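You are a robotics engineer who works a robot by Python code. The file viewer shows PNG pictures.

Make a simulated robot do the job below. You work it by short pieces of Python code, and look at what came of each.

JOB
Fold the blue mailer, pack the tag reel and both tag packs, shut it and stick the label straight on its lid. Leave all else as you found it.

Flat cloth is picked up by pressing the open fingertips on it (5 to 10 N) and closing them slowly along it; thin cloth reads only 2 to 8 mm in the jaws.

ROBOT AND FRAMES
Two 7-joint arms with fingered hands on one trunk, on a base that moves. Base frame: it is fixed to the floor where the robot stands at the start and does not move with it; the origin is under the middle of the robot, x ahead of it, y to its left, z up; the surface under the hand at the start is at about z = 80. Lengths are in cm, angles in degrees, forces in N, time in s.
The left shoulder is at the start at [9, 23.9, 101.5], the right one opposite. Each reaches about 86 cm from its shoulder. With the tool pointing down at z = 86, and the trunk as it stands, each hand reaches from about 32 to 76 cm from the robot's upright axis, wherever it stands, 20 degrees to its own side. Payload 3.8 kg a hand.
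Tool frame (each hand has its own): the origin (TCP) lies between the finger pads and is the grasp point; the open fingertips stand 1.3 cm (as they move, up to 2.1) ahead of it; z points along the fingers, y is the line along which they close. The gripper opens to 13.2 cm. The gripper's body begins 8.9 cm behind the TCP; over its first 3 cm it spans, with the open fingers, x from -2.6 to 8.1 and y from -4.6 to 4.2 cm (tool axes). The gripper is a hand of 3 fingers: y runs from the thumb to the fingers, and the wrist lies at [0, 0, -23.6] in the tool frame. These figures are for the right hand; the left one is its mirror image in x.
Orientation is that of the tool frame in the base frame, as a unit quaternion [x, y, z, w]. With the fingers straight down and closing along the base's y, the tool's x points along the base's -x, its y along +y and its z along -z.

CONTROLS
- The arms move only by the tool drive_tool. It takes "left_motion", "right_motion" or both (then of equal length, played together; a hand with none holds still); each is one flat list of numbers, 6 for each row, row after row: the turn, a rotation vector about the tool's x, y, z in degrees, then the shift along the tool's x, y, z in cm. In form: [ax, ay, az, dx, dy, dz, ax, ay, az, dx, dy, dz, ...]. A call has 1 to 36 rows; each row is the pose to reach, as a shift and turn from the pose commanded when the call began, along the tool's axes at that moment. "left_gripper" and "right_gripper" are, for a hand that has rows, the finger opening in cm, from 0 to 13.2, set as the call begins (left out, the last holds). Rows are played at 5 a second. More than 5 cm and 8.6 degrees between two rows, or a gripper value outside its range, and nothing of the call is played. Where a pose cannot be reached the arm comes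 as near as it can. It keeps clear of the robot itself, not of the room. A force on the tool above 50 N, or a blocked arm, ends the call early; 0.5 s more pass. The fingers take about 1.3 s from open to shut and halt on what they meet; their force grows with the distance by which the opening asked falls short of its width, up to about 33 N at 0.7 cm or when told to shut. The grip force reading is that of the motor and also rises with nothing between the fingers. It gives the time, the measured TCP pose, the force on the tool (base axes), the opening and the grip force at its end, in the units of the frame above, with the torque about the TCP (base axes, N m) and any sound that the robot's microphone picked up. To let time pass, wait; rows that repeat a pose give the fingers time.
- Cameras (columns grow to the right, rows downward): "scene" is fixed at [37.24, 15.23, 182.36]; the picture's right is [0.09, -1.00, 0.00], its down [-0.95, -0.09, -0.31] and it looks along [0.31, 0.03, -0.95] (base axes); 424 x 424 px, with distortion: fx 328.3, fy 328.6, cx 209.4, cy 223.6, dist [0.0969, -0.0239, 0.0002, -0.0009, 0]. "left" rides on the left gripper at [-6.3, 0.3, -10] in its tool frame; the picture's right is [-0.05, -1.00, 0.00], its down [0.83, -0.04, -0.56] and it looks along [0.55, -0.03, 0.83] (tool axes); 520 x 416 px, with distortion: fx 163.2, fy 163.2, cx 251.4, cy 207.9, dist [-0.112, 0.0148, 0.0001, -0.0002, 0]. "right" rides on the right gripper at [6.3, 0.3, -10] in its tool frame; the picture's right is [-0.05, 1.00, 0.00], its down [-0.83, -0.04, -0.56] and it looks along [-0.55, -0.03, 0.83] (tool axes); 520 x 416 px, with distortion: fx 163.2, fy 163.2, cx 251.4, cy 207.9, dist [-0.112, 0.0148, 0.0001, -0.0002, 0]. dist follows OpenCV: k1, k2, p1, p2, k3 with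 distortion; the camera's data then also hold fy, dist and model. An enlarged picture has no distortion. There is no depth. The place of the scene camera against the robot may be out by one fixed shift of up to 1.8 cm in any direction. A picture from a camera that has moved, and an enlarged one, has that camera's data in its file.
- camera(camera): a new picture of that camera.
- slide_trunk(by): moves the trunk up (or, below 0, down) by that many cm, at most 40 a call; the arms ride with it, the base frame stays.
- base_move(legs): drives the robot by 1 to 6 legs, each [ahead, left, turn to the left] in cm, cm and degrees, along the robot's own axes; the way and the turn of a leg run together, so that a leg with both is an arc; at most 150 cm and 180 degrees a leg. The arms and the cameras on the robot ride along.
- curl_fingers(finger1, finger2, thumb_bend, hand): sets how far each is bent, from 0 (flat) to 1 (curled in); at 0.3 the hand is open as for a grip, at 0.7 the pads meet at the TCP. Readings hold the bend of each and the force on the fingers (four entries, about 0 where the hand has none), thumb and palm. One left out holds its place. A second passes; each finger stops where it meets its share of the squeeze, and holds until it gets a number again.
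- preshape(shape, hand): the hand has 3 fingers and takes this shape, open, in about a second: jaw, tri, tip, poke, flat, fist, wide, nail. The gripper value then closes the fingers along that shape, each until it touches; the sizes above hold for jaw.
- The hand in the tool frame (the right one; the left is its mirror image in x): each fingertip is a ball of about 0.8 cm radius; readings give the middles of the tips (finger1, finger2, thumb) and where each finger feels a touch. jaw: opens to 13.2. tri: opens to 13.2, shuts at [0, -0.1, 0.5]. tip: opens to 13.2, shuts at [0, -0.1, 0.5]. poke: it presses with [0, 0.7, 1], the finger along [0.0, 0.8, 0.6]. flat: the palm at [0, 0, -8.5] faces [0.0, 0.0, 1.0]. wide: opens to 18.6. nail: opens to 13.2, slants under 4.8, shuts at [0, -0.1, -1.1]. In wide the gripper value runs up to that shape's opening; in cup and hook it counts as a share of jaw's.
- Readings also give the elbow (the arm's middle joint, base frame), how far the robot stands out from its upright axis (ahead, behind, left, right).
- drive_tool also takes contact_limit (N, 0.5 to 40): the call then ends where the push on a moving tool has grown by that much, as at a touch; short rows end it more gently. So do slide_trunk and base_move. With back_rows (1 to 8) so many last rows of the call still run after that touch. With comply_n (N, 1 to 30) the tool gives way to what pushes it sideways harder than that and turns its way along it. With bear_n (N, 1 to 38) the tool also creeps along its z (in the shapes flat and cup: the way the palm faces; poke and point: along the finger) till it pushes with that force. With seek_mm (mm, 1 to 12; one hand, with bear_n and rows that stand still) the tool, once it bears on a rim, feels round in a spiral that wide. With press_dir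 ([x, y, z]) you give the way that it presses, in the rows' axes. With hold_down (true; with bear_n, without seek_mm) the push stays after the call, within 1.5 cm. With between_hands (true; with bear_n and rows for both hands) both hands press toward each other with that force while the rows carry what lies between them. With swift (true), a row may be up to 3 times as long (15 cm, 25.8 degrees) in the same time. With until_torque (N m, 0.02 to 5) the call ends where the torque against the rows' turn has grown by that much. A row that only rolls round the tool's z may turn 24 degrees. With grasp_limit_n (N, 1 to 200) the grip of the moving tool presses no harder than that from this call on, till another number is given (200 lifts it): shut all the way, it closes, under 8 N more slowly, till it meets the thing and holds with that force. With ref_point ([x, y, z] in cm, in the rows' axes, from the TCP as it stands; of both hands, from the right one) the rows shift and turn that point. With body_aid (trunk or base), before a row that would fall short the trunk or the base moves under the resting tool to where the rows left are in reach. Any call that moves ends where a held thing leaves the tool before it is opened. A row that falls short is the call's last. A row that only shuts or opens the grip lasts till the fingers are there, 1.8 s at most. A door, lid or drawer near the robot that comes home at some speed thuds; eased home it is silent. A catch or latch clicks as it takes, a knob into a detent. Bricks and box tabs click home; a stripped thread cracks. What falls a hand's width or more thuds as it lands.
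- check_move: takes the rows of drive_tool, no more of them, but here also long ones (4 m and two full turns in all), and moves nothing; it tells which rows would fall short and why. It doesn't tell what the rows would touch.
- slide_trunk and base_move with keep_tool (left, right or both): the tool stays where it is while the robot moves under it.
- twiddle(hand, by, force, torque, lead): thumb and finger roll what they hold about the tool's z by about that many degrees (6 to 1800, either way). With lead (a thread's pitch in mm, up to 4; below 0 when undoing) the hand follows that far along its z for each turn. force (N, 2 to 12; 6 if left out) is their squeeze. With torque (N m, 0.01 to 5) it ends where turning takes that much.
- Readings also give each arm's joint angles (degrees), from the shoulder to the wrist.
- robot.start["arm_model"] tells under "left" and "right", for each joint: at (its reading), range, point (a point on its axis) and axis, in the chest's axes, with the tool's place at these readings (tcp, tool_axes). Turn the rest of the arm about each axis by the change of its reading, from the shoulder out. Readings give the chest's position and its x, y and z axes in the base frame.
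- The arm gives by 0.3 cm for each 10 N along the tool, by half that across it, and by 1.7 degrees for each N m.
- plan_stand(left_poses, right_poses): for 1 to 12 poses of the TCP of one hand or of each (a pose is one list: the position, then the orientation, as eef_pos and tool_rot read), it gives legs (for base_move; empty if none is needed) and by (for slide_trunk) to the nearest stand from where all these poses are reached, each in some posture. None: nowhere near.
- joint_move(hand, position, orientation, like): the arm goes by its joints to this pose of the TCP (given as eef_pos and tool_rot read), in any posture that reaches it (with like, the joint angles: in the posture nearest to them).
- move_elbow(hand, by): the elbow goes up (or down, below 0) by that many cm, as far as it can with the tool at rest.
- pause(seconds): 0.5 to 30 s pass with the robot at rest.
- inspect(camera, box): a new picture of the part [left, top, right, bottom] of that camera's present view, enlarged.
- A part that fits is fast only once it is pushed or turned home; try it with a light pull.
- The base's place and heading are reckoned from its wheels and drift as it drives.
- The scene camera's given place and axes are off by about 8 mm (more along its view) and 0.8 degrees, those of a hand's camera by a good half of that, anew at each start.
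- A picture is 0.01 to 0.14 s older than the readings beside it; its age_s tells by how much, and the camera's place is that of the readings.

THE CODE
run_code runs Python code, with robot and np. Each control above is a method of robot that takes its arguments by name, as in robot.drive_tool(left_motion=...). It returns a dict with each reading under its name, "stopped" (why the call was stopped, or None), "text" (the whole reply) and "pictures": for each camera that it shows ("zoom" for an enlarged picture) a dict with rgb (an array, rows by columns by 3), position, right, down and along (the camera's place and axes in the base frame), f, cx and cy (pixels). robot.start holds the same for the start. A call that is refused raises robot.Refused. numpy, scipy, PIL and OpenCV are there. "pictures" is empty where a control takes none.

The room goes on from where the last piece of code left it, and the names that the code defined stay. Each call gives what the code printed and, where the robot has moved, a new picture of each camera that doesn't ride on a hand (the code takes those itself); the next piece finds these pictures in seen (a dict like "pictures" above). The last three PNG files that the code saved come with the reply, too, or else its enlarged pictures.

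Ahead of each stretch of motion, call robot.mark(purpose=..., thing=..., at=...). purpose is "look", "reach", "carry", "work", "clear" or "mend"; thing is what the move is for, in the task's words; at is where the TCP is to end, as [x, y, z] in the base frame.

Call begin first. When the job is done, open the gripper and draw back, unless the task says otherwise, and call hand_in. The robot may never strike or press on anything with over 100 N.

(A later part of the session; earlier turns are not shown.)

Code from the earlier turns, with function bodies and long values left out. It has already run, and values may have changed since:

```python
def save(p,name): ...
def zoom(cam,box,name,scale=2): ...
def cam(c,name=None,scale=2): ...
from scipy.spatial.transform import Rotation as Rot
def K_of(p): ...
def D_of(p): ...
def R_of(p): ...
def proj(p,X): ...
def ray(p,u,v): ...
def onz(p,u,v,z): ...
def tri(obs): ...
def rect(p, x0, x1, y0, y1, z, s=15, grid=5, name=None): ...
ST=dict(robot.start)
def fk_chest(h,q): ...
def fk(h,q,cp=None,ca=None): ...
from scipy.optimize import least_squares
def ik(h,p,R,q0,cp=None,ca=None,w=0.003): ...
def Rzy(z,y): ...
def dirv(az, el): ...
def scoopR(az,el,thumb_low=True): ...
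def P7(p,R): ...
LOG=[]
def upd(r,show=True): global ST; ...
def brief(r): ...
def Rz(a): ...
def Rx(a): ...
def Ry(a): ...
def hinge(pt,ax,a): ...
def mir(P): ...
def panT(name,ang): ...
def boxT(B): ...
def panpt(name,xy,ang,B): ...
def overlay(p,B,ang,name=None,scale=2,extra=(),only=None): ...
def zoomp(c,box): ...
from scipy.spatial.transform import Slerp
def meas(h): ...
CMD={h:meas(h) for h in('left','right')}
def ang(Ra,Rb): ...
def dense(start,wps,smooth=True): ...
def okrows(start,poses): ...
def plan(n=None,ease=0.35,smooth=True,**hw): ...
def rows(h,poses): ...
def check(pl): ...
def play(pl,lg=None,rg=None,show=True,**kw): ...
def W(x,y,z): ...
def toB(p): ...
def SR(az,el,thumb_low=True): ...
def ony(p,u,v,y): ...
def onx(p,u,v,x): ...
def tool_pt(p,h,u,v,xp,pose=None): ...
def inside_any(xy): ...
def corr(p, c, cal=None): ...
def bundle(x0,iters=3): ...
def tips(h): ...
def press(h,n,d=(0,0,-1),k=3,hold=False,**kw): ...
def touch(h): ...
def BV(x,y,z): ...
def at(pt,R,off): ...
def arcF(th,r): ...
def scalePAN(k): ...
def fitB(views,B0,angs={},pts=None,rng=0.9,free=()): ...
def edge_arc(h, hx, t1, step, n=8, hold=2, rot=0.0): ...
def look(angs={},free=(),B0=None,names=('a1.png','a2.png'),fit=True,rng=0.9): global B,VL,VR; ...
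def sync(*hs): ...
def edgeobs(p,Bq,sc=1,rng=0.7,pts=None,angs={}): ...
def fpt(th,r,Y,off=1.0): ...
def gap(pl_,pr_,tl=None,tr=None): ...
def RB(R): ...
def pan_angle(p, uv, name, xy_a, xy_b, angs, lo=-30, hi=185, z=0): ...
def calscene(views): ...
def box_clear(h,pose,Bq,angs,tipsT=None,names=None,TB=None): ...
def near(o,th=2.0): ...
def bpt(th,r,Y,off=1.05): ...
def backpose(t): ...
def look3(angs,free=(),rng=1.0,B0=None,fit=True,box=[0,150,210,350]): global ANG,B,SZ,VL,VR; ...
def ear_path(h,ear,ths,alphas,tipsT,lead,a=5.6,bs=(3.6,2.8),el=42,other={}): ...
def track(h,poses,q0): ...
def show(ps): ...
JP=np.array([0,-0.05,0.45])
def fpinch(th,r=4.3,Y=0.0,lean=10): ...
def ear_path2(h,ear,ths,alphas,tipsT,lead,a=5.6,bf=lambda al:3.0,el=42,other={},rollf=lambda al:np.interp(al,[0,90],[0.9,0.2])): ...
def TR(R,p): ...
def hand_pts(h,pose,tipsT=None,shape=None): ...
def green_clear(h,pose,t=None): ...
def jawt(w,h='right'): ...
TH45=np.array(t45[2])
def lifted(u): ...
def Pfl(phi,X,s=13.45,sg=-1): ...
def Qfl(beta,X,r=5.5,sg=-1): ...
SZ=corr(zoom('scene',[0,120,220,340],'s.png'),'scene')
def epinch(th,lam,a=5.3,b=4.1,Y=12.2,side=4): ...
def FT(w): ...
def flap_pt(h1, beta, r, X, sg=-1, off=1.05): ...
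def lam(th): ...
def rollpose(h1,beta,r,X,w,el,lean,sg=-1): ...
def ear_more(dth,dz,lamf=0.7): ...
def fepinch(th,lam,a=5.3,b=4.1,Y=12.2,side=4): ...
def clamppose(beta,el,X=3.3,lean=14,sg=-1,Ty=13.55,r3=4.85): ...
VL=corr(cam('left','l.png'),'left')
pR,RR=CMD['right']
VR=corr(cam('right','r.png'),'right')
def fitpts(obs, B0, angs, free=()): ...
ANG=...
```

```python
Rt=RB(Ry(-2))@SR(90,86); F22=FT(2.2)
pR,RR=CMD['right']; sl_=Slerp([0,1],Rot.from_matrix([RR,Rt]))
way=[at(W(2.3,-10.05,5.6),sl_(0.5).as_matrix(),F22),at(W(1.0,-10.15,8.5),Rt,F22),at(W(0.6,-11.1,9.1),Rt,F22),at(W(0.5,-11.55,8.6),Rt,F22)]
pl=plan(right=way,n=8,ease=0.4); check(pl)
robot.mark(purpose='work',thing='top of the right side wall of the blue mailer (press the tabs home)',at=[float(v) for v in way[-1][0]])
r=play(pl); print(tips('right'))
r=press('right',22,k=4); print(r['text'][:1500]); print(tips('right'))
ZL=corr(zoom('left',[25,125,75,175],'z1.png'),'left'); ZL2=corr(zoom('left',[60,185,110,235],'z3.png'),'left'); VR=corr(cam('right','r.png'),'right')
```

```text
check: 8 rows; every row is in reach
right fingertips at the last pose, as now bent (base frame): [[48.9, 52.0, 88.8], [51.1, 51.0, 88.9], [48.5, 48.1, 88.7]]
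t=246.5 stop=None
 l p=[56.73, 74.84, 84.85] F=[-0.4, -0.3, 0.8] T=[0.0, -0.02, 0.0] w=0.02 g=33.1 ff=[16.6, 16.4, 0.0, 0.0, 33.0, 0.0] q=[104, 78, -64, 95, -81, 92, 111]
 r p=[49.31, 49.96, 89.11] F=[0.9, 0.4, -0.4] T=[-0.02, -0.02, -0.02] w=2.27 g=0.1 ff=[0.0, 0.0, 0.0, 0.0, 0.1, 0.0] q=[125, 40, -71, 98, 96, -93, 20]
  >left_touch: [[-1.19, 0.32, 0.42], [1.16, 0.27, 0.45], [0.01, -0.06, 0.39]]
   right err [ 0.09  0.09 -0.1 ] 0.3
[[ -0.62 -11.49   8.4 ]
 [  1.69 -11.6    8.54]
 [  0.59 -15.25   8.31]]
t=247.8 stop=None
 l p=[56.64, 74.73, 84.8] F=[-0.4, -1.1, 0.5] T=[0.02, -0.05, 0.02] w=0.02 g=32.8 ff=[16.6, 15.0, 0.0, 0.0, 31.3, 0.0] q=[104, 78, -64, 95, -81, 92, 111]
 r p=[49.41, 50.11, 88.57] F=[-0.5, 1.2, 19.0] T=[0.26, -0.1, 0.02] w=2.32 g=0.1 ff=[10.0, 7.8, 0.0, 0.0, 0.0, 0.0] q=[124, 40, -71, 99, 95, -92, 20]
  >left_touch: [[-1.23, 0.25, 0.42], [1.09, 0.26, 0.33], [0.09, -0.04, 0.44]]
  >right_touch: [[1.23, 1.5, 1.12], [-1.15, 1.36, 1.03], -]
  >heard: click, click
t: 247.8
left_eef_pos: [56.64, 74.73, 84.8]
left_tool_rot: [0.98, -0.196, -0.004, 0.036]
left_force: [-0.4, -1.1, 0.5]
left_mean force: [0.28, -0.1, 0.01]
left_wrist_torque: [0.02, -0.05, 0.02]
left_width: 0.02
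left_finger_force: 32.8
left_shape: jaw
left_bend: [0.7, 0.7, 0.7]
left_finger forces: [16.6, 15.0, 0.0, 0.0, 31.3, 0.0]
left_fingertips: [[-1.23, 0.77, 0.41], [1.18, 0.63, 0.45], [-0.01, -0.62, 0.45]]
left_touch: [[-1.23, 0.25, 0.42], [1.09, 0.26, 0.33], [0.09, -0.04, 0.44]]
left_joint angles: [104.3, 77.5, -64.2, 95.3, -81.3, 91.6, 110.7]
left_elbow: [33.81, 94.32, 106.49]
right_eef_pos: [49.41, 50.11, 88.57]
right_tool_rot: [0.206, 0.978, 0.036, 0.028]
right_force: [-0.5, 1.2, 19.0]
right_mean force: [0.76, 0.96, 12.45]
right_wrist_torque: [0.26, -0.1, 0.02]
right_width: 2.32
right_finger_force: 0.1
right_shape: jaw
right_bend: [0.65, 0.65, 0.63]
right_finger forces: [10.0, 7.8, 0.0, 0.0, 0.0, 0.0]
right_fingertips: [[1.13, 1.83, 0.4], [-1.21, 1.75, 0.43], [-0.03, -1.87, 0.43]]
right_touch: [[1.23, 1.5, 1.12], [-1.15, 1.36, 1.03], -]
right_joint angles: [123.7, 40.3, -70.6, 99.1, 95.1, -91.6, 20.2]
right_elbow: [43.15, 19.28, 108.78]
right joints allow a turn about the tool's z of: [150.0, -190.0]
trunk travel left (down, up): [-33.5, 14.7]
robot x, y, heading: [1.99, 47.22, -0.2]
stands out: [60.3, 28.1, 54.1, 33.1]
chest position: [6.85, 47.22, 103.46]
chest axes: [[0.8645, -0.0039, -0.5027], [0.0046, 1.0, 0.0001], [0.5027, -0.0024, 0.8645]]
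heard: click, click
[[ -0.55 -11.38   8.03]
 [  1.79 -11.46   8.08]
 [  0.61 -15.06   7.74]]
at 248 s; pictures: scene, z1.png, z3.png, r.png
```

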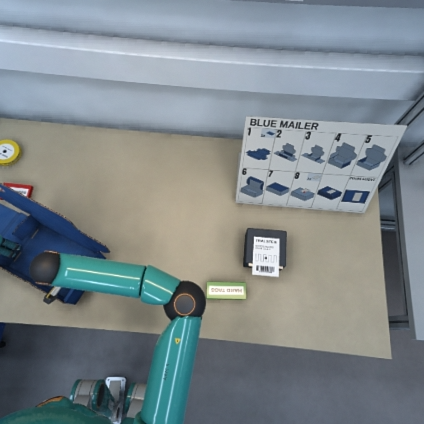

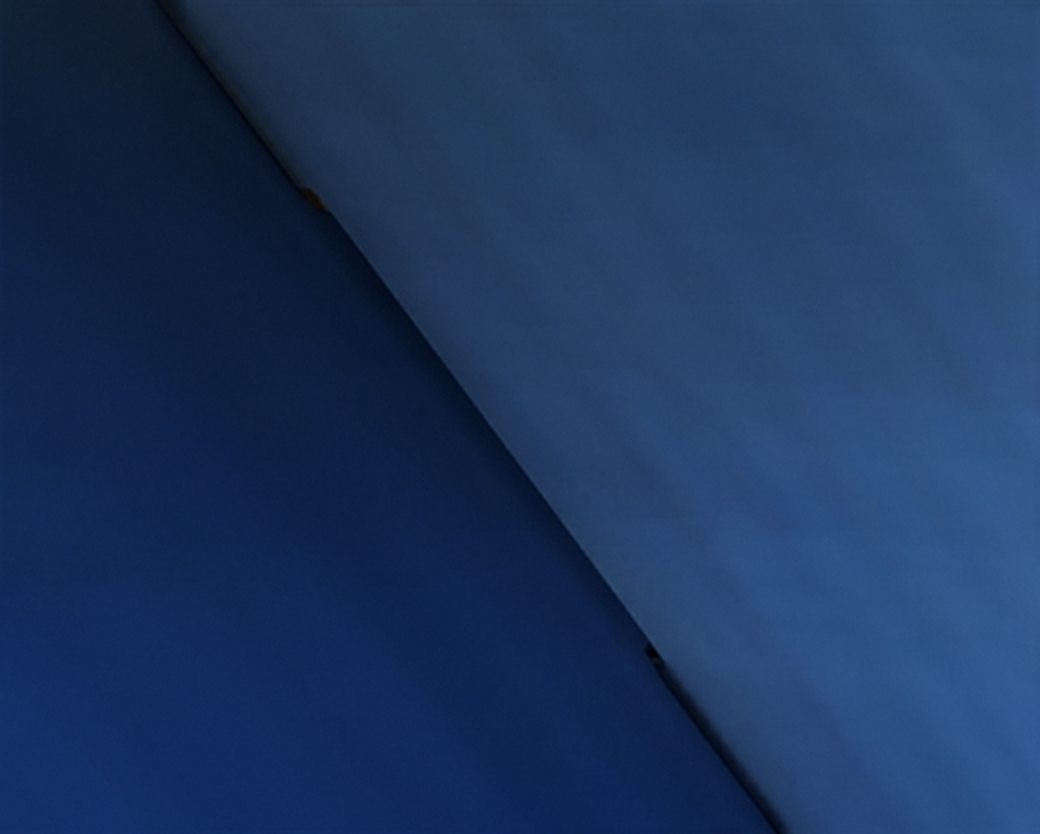

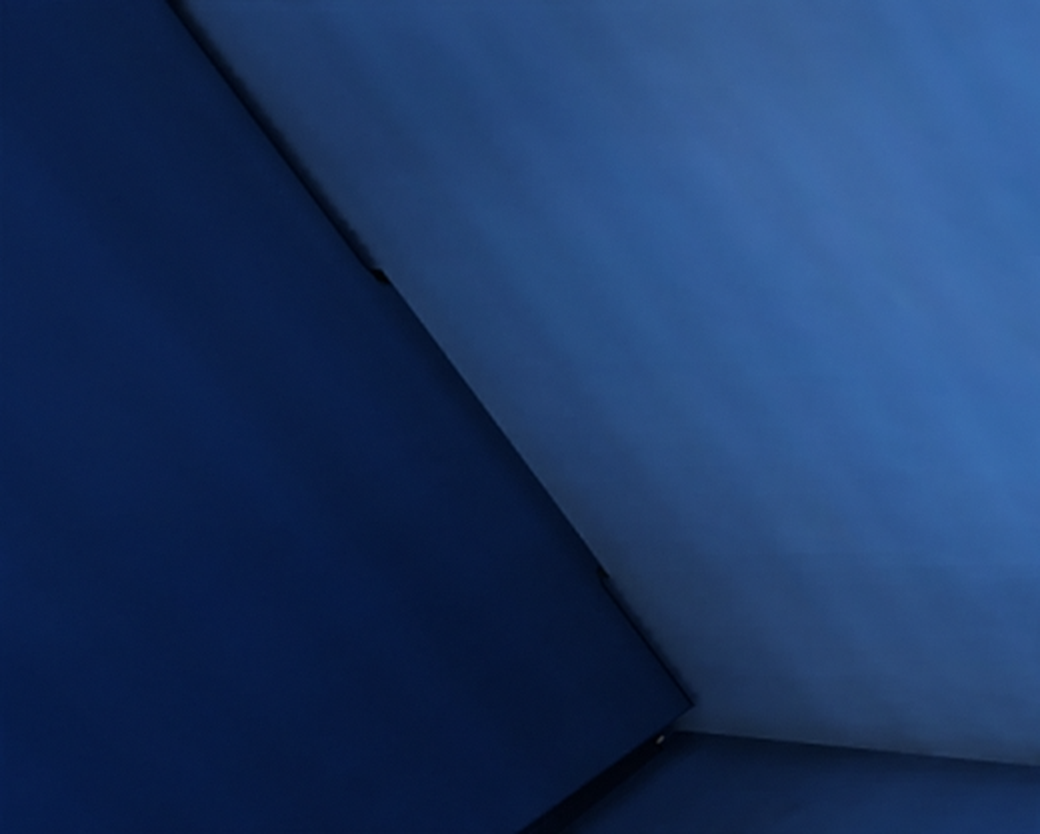

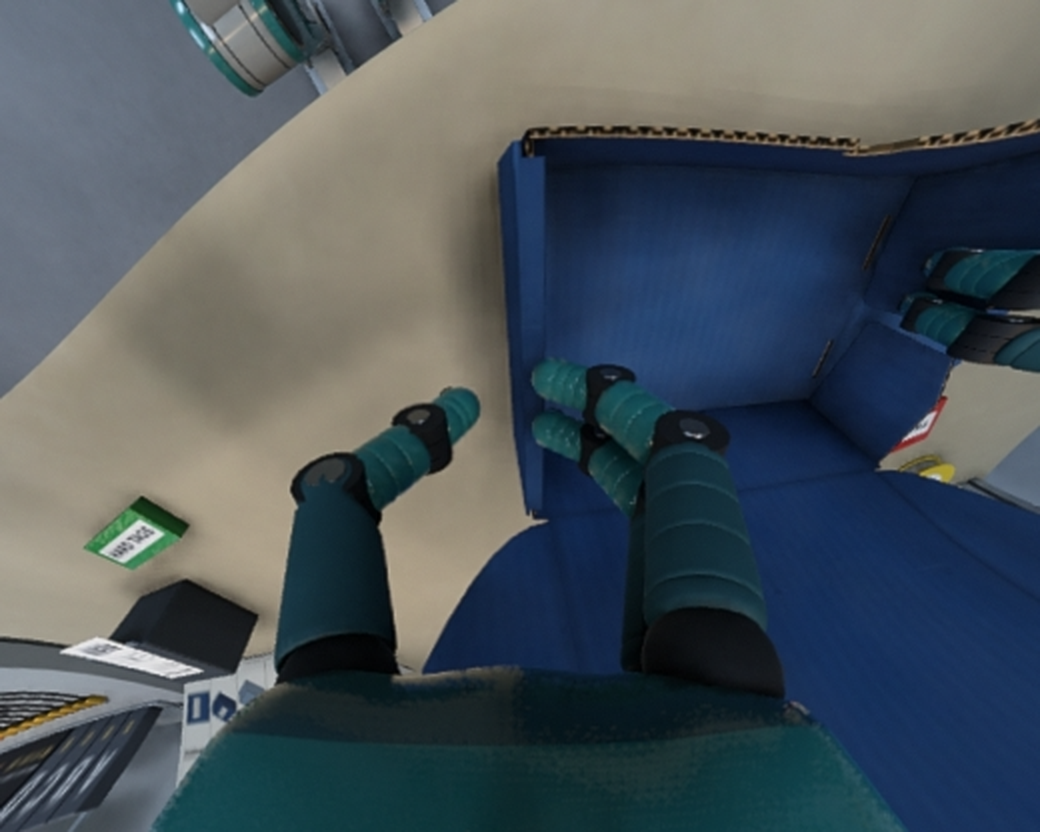

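```python
sync('right'); pR,RR=CMD['right']
r=play({'right':[(pR+np.array([0,0,1.2]),RR),(pR+np.array([0,0,2.2])+BV(-0.4,0.8,0),RR)]},rg=3.4,show=False); sync('right'); print(tips('right'))
gR=at(W(-1.5,-11.85,4.1),RB(Ry(-3))@SR(90,86),JP)
pl=plan(right=[(gR[0]+[0,0,4.2],gR[1]),gR],n=5,ease=0.5)
robot.mark(purpose='reach',thing='right side wall of the blue mailer',at=[float(v) for v in gR[0]])
r=play(pl); print(tips('right'))
r=play({'right':[gR]},rg=0); print(tips('right'))
pL0,RL0=CMD['left']
robot.mark(purpose='clear',thing='left front ear of the blue mailer',at=[float(v) for v in pL0+[-2,3,6.5]])
pl={'left':[(pL0+[0,0,0.1],RL0),(pL0+BV(0,0.6,0)+[0,0,1.0],RL0),(pL0+BV(0,1.0,0)+[0,0,3.2],RL0),(pL0+BV(-1,1.6,0)+[0,0,5.5],RL0)]}
r=play(pl,lg=4.5,grasp_limit_n=200)
look3(dict(ANG,back=86,front=86,feL=74),free=('back','front'),rng=0.7)
```

```text
[[ -1.01  -9.86   9.08]
 [  1.36  -9.91   9.21]
 [  0.16 -15.12   9.01]]
t=250.2 stop=None
 l p=[56.67, 74.65, 84.82] F=[-0.3, -0.4, 0.1] T=[-0.02, -0.05, 0.01] w=0.02 g=33.0 ff=[15.8, 15.6, 0.0, 0.1, 31.5, 0.0] q=[104, 78, -64, 95, -81, 92, 111]
 r p=[48.06, 52.23, 84.81] F=[-0.2, 0.8, -0.4] T=[-0.02, 0.04, -0.01] w=3.47 g=0.1 ff=[0.1, 0.1, 0.0, 0.0, 0.0, 0.0] q=[121, 36, -73, 100, 91, -90, 24]
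  >left_touch: [[-1.17, 0.38, 0.38], [1.19, 0.36, 0.35], [0.02, -0.01, 0.38]]
   right err [-0.   -0.    0.01] 0.3
[[ -2.67  -9.3    4.11]
 [ -0.32  -9.35   4.28]
 [ -1.5  -14.38   4.01]]
t=252.1 stop=None
 l p=[56.68, 74.67, 84.82] F=[0.0, 0.7, 0.0] T=[-0.02, -0.04, -0.04] w=0.02 g=32.8 ff=[15.1, 15.9, 0.0, 0.0, 32.2, 0.0] q=[104, 78, -64, 95, -81, 92, 110]
 r p=[48.07, 52.18, 84.81] F=[0.1, -1.0, 0.4] T=[0.02, -0.02, -0.02] w=0.35 g=33.1 ff=[16.6, 15.3, 0.0, 0.0, 32.6, 0.0] q=[121, 36, -73, 100, 91, -90, 24]
  >left_touch: [[-1.09, 0.25, 0.36], [1.15, 0.33, 0.44], [0.03, -0.08, 0.43]]
  >right_touch: [[1.11, 0.41, 0.42], [-1.27, 0.32, 0.45], [0.03, -0.48, 0.34]]
   right err [ 0.01 -0.05  0.01] 0.3
[[ -2.69 -10.87   4.04]
 [ -0.29 -10.95   4.23]
 [ -1.46 -13.02   4.04]]
t=253.4 stop=None
 l p=[56.48, 76.64, 90.24] F=[-0.1, 0.1, 0.4] T=[-0.03, -0.01, 0.03] w=4.46 g=0.1 ff=[0.0, 0.0, 0.0, 0.0, 0.0, 0.0] q=[109, 80, -62, 93, -78, 98, 108]
 r p=[48.07, 52.19, 84.8] F=[0.1, -0.6, 0.0] T=[0.01, 0.02, -0.03] w=0.35 g=32.9 ff=[16.6, 15.8, 0.1, 0.1, 32.5, 0.0] q=[121, 36, -73, 100, 91, -90, 24]
  >right_touch: [[1.1, 0.36, 0.5], [-1.25, 0.37, 0.45], [0.04, -0.52, 0.38]]
   left err [ 0.11 -0.08 -0.2 ] 0.2
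fit [13, 34, 9] [ 54.43  62.5   80.25 -23.1 ] {'front': 82.1, 'back': 86.2, 'beL': 82.0, 'feL': 74.0, 'beR': 90.0, 'feR': 91.0, 'outR': 90.0, 'rollR': 90.0, 'inR': 90.0} rms 0.101
at 253 s; pictures: scene, a1.png, a2.png, a3.png
```

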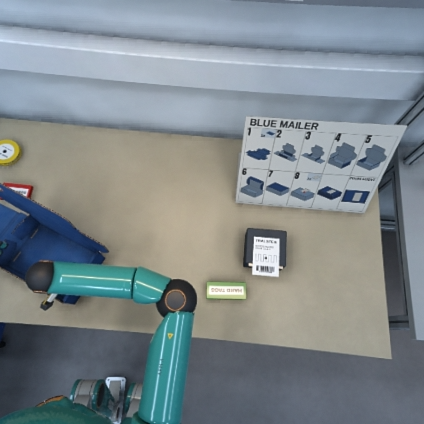

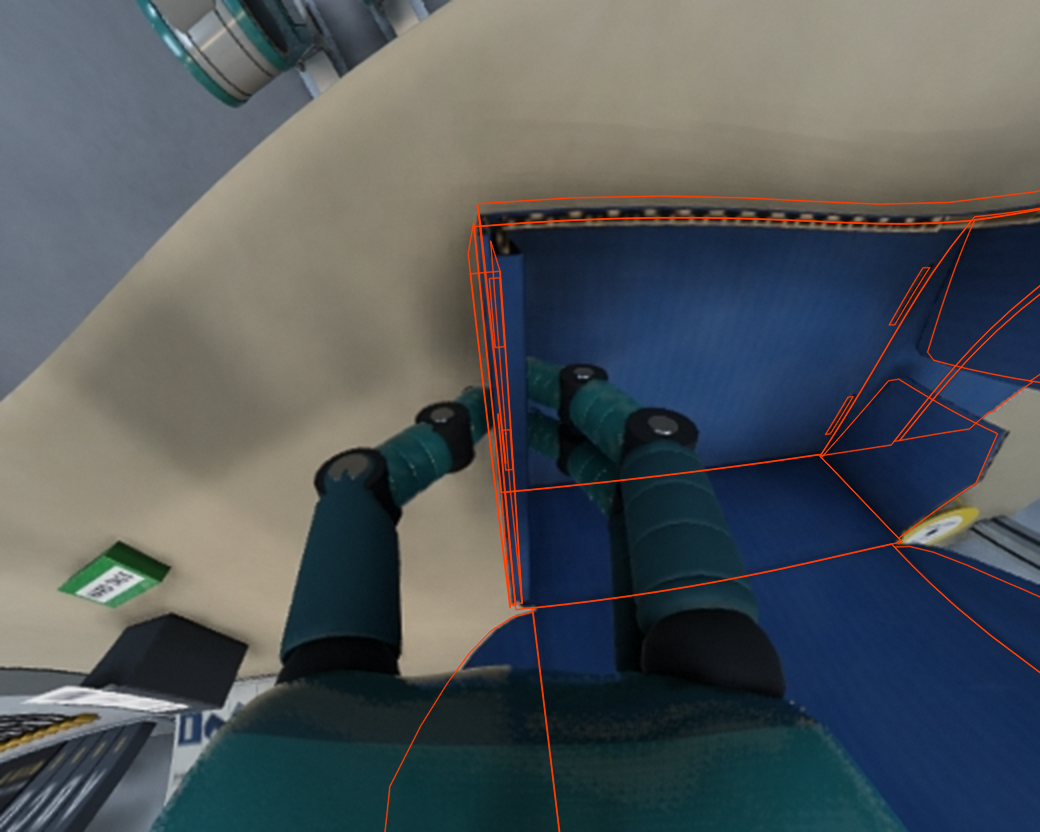

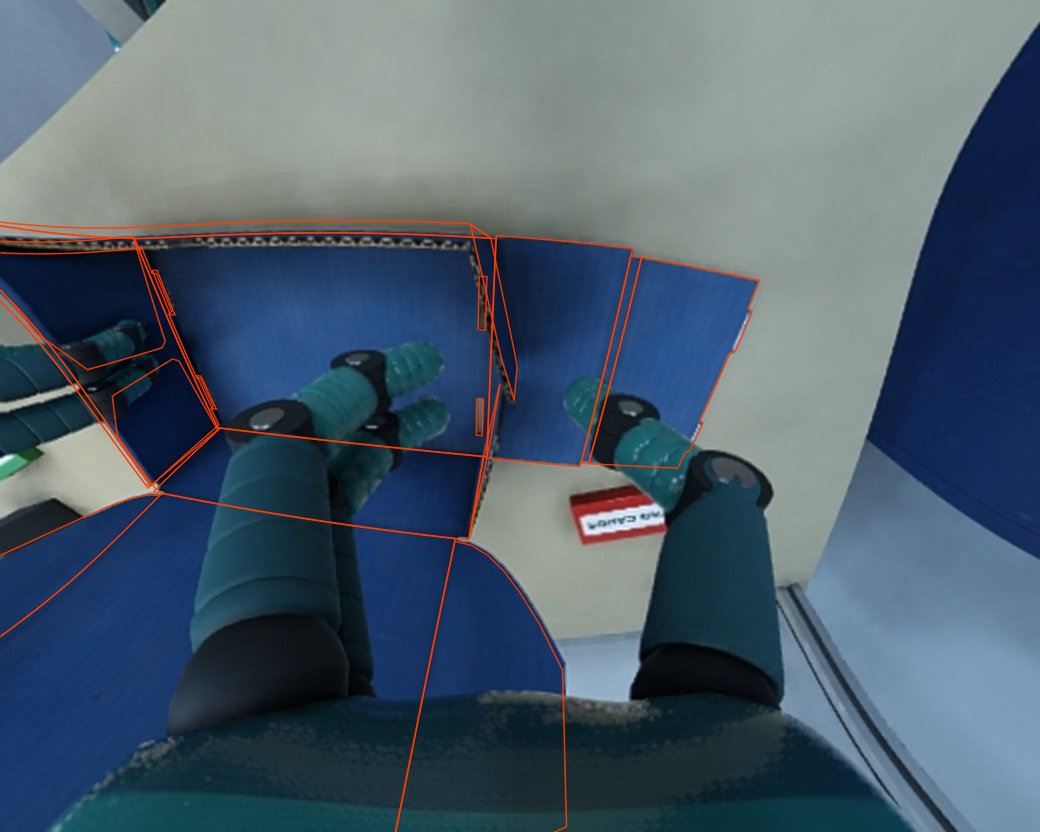

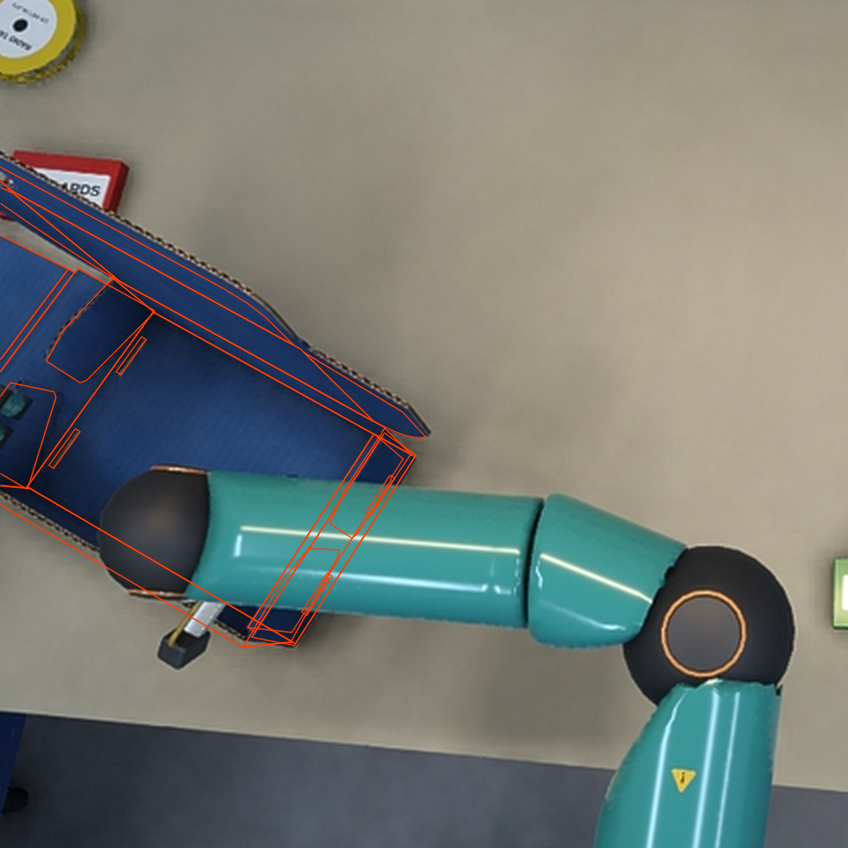

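```python
B=np.array([54.3,62.5,80.25,-23.5]); ANG.update(front=87,back=86)
B0_=B.copy(); pR,RR=CMD['right']; G=np.linalg.inv(boxT(B))@TR(RR,pR)
B2=np.array([53.0,46.0,80.25,0.0])
def handR(Bq,pitch=0,dz=0):
    T=boxT(Bq)@hinge((8.0,0,-0.25),(0,1,0),pitch)@G; return (T[:3,3]+[0,0,dz],T[:3,:3])
n=13; us=np.arange(1,n+1)/n; us=us*us*(3-2*us)*0.7+0.3*us
Bs_=[np.r_[B0_[:2]+(B2[:2]-B0_[:2])*u,80.25,B0_[3]+(B2[3]-B0_[3])*min(1,u*1.15)] for u in us]
pr=[handR(b,0,0.05) for b in Bs_]+[handR(B2,p) for p in(2.5,6.5,10.3,12)]
B=B2.copy()
t45L=jawt(4.5,'left'); RSL=SR(-60,42); dSL=BV(np.cos(np.radians(-60)),np.sin(np.radians(-60)),0)
tipL=W(-4.6,25.8,0.95); preL=at(tipL-dSL*7.2+[0,0,0.3],RSL,TH45)
pL0,RL0=CMD['left']; sl_=Slerp([0,1],Rot.from_matrix([RL0,RSL]))
plf=plan(left=[(np.array([51.0,79.0,90.5]),sl_(0.45).as_matrix()),(preL[0]+[0.8,1.0,3.5],sl_(0.9).as_matrix()),preL],n=15,ease=0.4)['left']; plf+=[plf[-1]]*2
for i,ps in enumerate(plf):
    b=Bs_[min(i,n-1)]; print(i,b[[0,1,3]],ps[0],near(box_clear('left',ps,b,ANG,t45L),2.5),panpt('inL',(7.32,27.76),ANG,b)[:2])
pl={'left':plf,'right':pr}; print(okrows(CMD['right'],pr)); check(pl)
Q=track('left',plf,ST['left_joint angles']); print([ (np.round(q).tolist(),fk('left',q)[2][3].round(0).tolist()) for q,e in Q[::4]])
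```

```text
0 [ 54.25  61.92 -22.56] [55.79 77.12 90.46] {'feL': (2.1, 0)} [71.66 84.75]
1 [ 54.18  61.   -21.05] [55.11 77.56 90.47] {'feL': (1.9, 0)} [70.98 84.28]
2 [ 54.09  59.8  -19.07] [54.34 78.01 90.48] {'feL': (2.3, 12)} [70.08 83.64]
3 [ 53.97  58.37 -16.73] [53.51 78.41 90.49] {} [68.98 82.85]
4 [ 53.85  56.78 -14.14] [52.64 78.73 90.5 ] {} [67.73 81.92]
5 [ 53.72  55.11 -11.39] [51.76 78.94 90.5 ] {} [66.37 80.87]
6 [53.58 53.39 -8.59] [50.89 79.   90.5 ] {} [64.97 79.75]
7 [53.45 51.72 -5.84] [50.03 78.92 90.38] {} [63.56 78.59]
8 [53.33 50.13 -3.24] [49.2  78.74 90.09] {} [62.2  77.43]
9 [53.21 48.7  -0.9 ] [48.42 78.47 89.63] {} [60.97 76.34]
10 [53.12 47.5   0.  ] [47.7  78.15 89.03] {} [60.44 75.26]
11 [53.05 46.58  0.  ] [47.05 77.81 88.34] {} [60.37 74.34]
12 [53. 46.  0.] [46.5  77.46 87.6 ] {} [60.32 73.76]
13 [53. 46.  0.] [46.05 76.98 86.01] {} [60.32 73.76]
14 [53. 46.  0.] [45.71 76.47 84.11] {'table': (0.6, 24)} [60.32 73.76]
15 [53. 46.  0.] [45.71 76.47 84.11] {'table': (0.6, 24)} [60.32 73.76]
16 [53. 46.  0.] [45.71 76.47 84.11] {'table': (0.6, 24)} [60.32 73.76]
True
check: 17 rows; every row is in reach
left fingertips at the last pose, as now bent (base frame): [[45.9, 73.7, 86.0], [47.9, 75.0, 85.9], [44.8, 77.9, 81.5]]
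right fingertips at the last pose, as now bent (base frame): [[51.3, 35.0, 86.5], [53.7, 35.0, 86.1], [52.5, 33.0, 86.2]]
[([107.0, 83.0, -61.0, 95.0, -76.0, 96.0, 109.0], [32.0, 96.0, 109.0]), ([100.0, 96.0, -58.0, 102.0, -65.0, 84.0, 115.0], [25.0, 99.0, 110.0]), ([93.0, 111.0, -62.0, 112.0, -50.0, 63.0, 118.0], [17.0, 101.0, 113.0]), ([89.0, 121.0, -73.0, 123.0, -35.0, 40.0, 113.0], [12.0, 101.0, 115.0]), ([88.0, 121.0, -82.0, 127.0, -28.0, 29.0, 106.0], [12.0, 101.0, 114.0])]
at 253 s; pictures: scene
```

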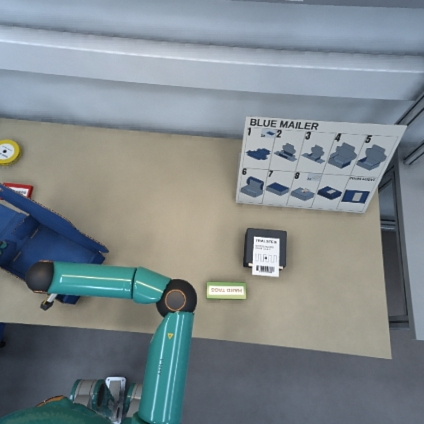

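```python
robot.mark(purpose='mend',thing='blue mailer (slide it back square, tip it for the left flap)',at=[float(v) for v in pr[-1][0]])
r=play(pl); print(ST['left_elbow'])
VL=corr(cam('left','l.png'),'left'); SZ=corr(zoom('scene',[0,150,210,350],'s.png'),'scene'); print(tips('left'))
```

```text
t=257.3 stop=None
 l p=[45.72, 76.3, 83.96] F=[0.4, 1.0, 0.6] T=[-0.01, 0.02, 0.04] w=4.59 g=0.1 ff=[0.0, 0.0, 0.1, 0.0, 0.1, 0.0] q=[83, 121, -77, 127, -27, 28, 105]
 r p=[52.49, 34.05, 86.77] F=[-0.3, 0.5, 1.2] T=[-0.02, 0.0, 0.02] w=0.35 g=33.2 ff=[16.7, 15.9, 0.0, 0.0, 33.0, 0.1] q=[114, 60, -69, 96, 106, -96, -27]
  >right_touch: [[1.08, 0.41, 0.45], [-1.19, 0.4, 0.56], [-0.11, -0.41, 0.45]]
   left err [ 0.01 -0.17 -0.15] 0.3
   right err [-0.09 -0.05  0.07] 0.3
[12.72, 101.4, 114.74]
[[-7.08 27.72  5.67]
 [-5.06 28.8   5.57]
 [-8.2  31.87  1.11]]
at 257 s; pictures: scene, l.png, s.png
```

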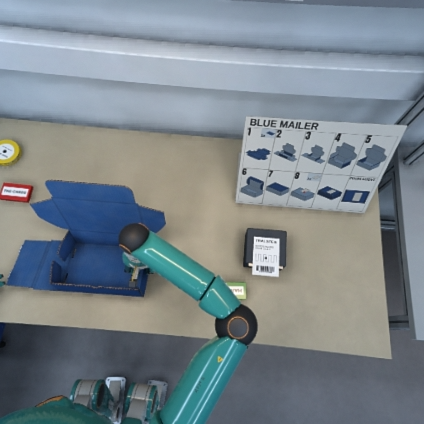

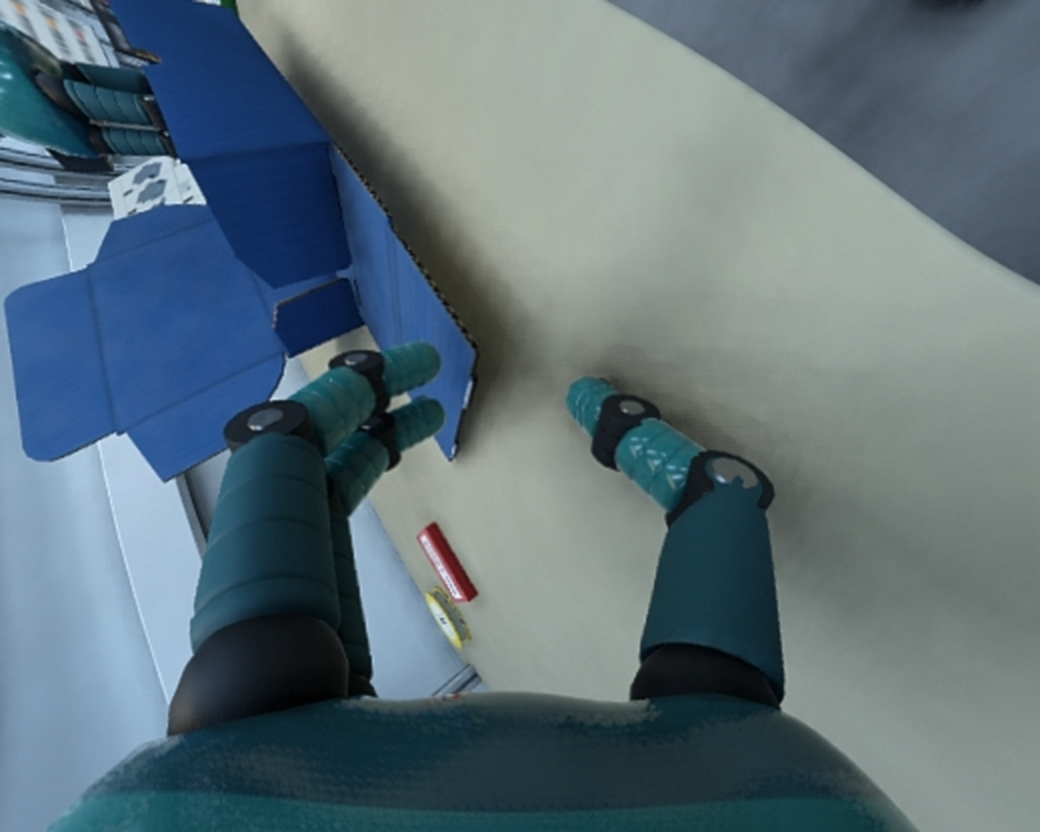

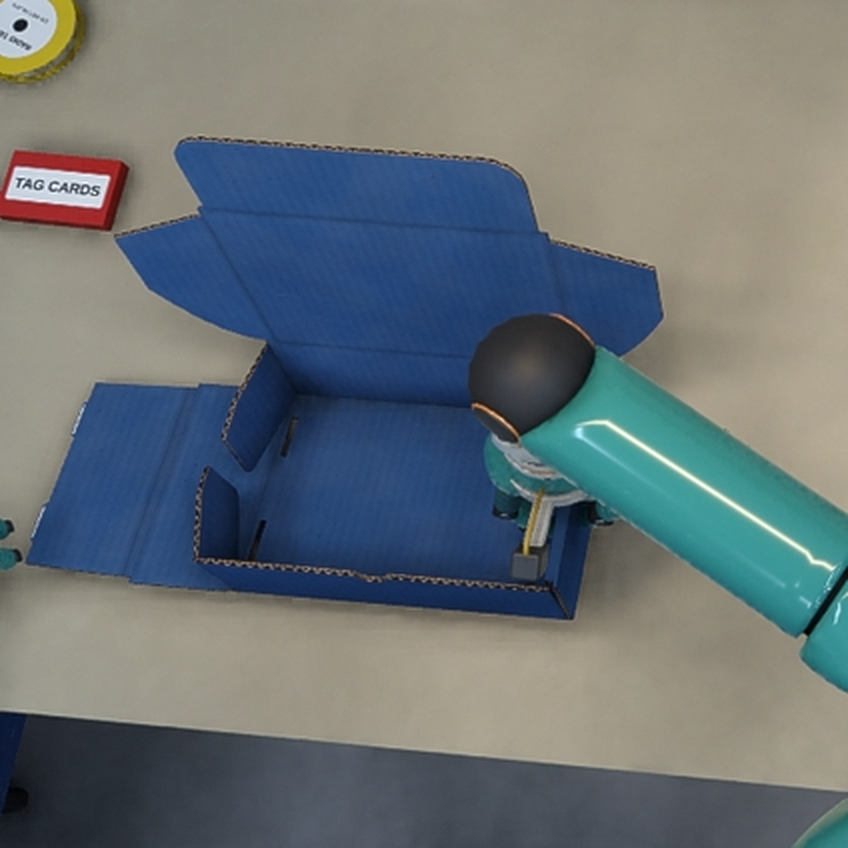

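```python
for a,b in(((475,350),(26,565)),((451,459),(95,383)),((390,224),(130,583))):
    X,e=tri([(VL,a[0]/2,a[1]/2),(SZ,b[0]/2,b[1]/2)]); print(toB(X),np.round(e,2))
```

```text
[-6.98 27.62  3.01] [0.11 0.11]
[ 7.34 27.71 -0.11] [0.1 0.1]
[-7.46 19.88  2.97] [0.23 0.23]
at 257 s; pictures: none, as the robot has not moved
```

```python
plf=[at(tipL-dSL*d+[0,0,dz],RSL,TH45) for d,dz in((6.2,0.15),(4.6,0.05),(2.9,0.05),(1.3,0.05),(0.2,0.05))]
plf+=[at(tipL+BV(dx,0,0.05),SR(az,42),TH45) for dx,az in((0.4,-61),(0.8,-62),(1.1,-63),(1.3,-64))]
pr=[handR(B2,p) for p in(12,12,12,12,12,9.5,5,1.5,0)]
robot.mark(purpose='reach',thing='left side flap of the blue mailer',at=[float(v) for v in plf[-1][0]])
r=play({'left':plf,'right':pr})
Rf=SR(90,92.5); F13=FT(13.0)
hp=at(W(-1.0,-2.6,1.15),Rf,F13); pR,RR=CMD['right']
pr=[(pR,RR)]+[(pR+(hp[0]-pR)*np.array([u,u,v]),Slerp([0,1],Rot.from_matrix([RR,Rf]))(u).as_matrix()) for u,v in((0.1,0.05),(0.35,0.2),(0.65,0.5),(0.9,0.85),(1,1))]
for i,ps in enumerate(pr): print(toB(ps[0]),near(box_clear('right',ps,B,ANG,jawt(min(13,0.9+max(0,0.2*(i+1)-0.1)*10))),1.2))
VL=corr(cam('left','l.png'),'left'); SZ=corr(zoom('scene',[0,150,210,350],'s.png'),'scene'); print(tips('left'))
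```

```text
t=259.3 stop=None
 l p=[50.46, 70.01, 83.76] F=[0.2, 0.3, 0.3] T=[0.0, -0.01, 0.02] w=4.55 g=0.1 ff=[0.0, 0.1, 0.1, 0.1, 0.5, 0.1] q=[80, 106, -64, 122, -49, 30, 130]
 r p=[51.39, 34.18, 84.74] F=[1.6, -0.6, -0.6] T=[0.03, 0.06, -0.13] w=0.36 g=33.2 ff=[18.9, 14.7, 0.0, 0.1, 33.8, 0.1] q=[112, 66, -69, 111, 95, -87, -19]
  >left_touch: [-, -, [-0.05, -3.51, -2.86]]
  >right_touch: [[1.28, 0.37, 0.47], [-1.09, 0.47, 0.44], [-0.02, -0.49, 0.46]]
   left err [-0.03 -0.16 -0.1 ] 0.3
   right err [ 0.02  0.08 -0.06] 0.4
[ -1.63 -11.9    4.55] {'feR': (0.6, 24), 'outR': (0.3, 24), 'inR': (0.5, 12)}
[ -1.56 -11.7    4.42] {'outR': (1.1, 24)}
[ -1.41 -11.21   4.04] {}
[ -1.22 -10.61   3.26] {}
[ -1.06 -10.12   2.36] {'base': (0.8, 0), 'table': (1.0, 0)}
[-1.   -9.92  1.97] {'base': (0.3, 0), 'outR': (1.1, 33), 'rollR': (1.1, 33), 'table': (0.5, 0)}
[[-2.52 21.42  5.47]
 [-0.43 22.36  5.37]
 [-3.35 25.64  0.91]]
at 259 s; pictures: scene, l.png, s.png
```

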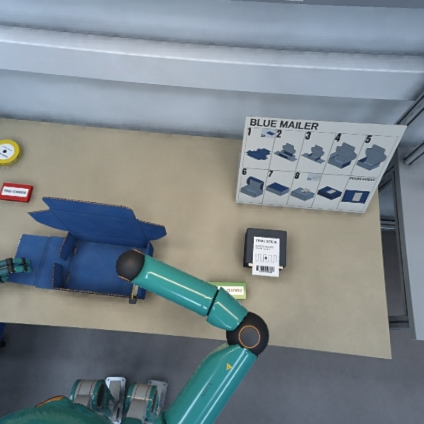

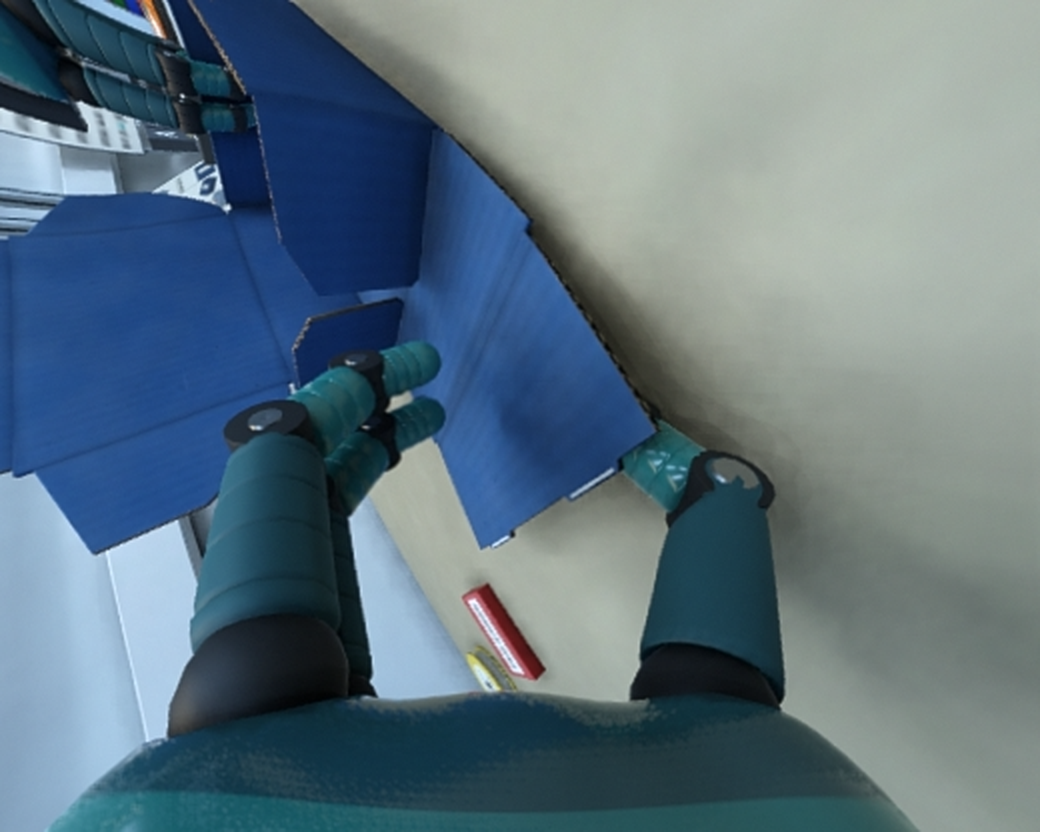

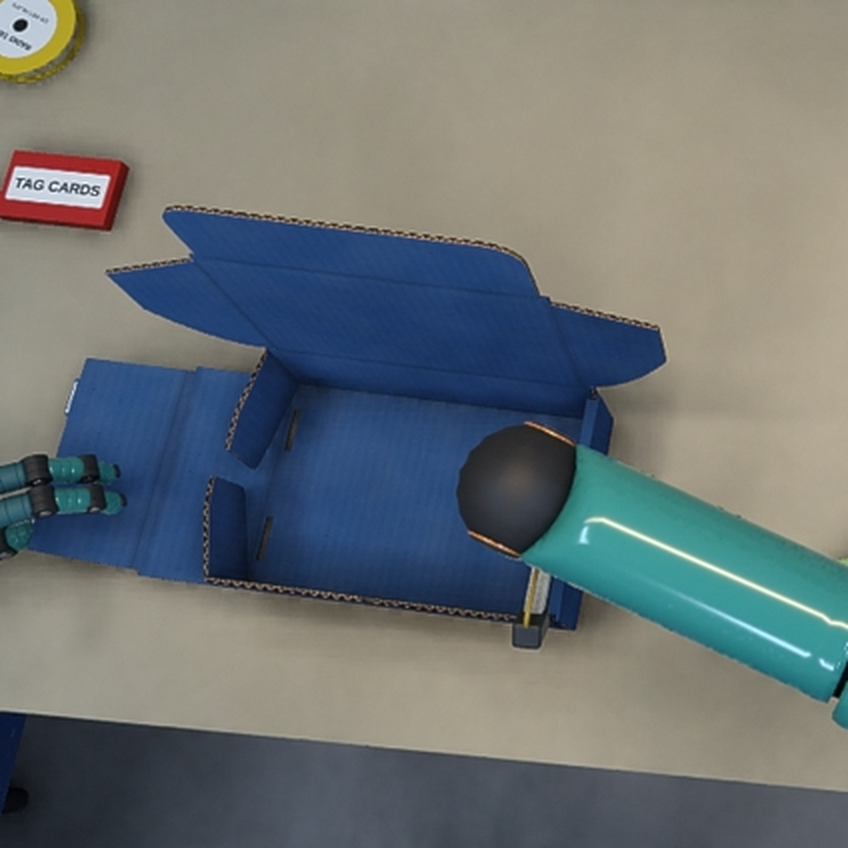

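```python
robot.mark(purpose='work',thing='floor of the blue mailer (hold it down)',at=[float(v) for v in hp[0]])
r=play({'right':pr},rg=13.0)
r=press('right',18,k=3,hold=True); print(tips('right'))
look3(dict(ANG,front=87,back=85,outL=7,rollL=4,inL=4,feL=74,beL=80),free=('back','outL'),rng=1.0,B0=[53.3,46,80.25,-1.5])
```

```text
t=262.6 stop=None
 l p=[50.46, 70.01, 83.79] F=[1.1, -0.5, 0.0] T=[-0.03, 0.0, -0.01] w=4.49 g=0.1 ff=[0.1, 0.0, 0.0, 0.0, 0.4, 0.0] q=[80, 106, -64, 123, -49, 30, 130]
 r p=[52.03, 35.95, 82.23] F=[-1.2, 0.1, 0.1] T=[0.0, -0.01, -0.03] w=13.01 g=0.0 ff=[0.1, 0.0, 0.0, 0.1, 0.1, 0.0] q=[113, 57, -73, 104, 93, -92, -17]
  >left_touch: [-, -, [-0.03, -3.41, -2.72]]
   right err [ 0.03 -0.13  0.01] 0.4
t=263.5 stop=None
 l p=[50.47, 69.83, 83.72] F=[-0.1, -0.7, -0.5] T=[0.03, -0.01, -0.02] w=4.35 g=0.0 ff=[0.0, 0.0, 0.0, 0.0, 0.5, 0.0] q=[80, 106, -64, 122, -49, 29, 130]
 r p=[52.01, 36.01, 81.49] F=[-2.2, -4.7, 12.3] T=[0.91, 0.01, 0.14] w=13.0 g=0.0 ff=[5.8, 7.2, 0.0, 0.0, 0.0, 0.0] q=[112, 57, -72, 105, 92, -90, -18]
  >left_touch: [-, -, [-0.15, -3.25, -2.5]]
  >right_touch: [[1.23, 7.68, 1.05], [-1.03, 7.72, 1.1], -]
[[ -2.23  -2.77   0.66]
 [  0.21  -2.64   0.69]
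 [ -0.93 -17.36   0.93]]
fit [78, 9, 8] [53.51 45.94 80.25 -1.85] {'front': 87.0, 'back': 85.3, 'beL': 80.0, 'feL': 74.0, 'beR': 90.0, 'feR': 91.0, 'outR': 90.0, 'rollR': 90.0, 'inR': 90.0, 'outL': 7.4, 'rollL': 4.0, 'inL': 4.0} rms 0.04
at 264 s; pictures: scene, a1.png, a2.png, a3.png
```

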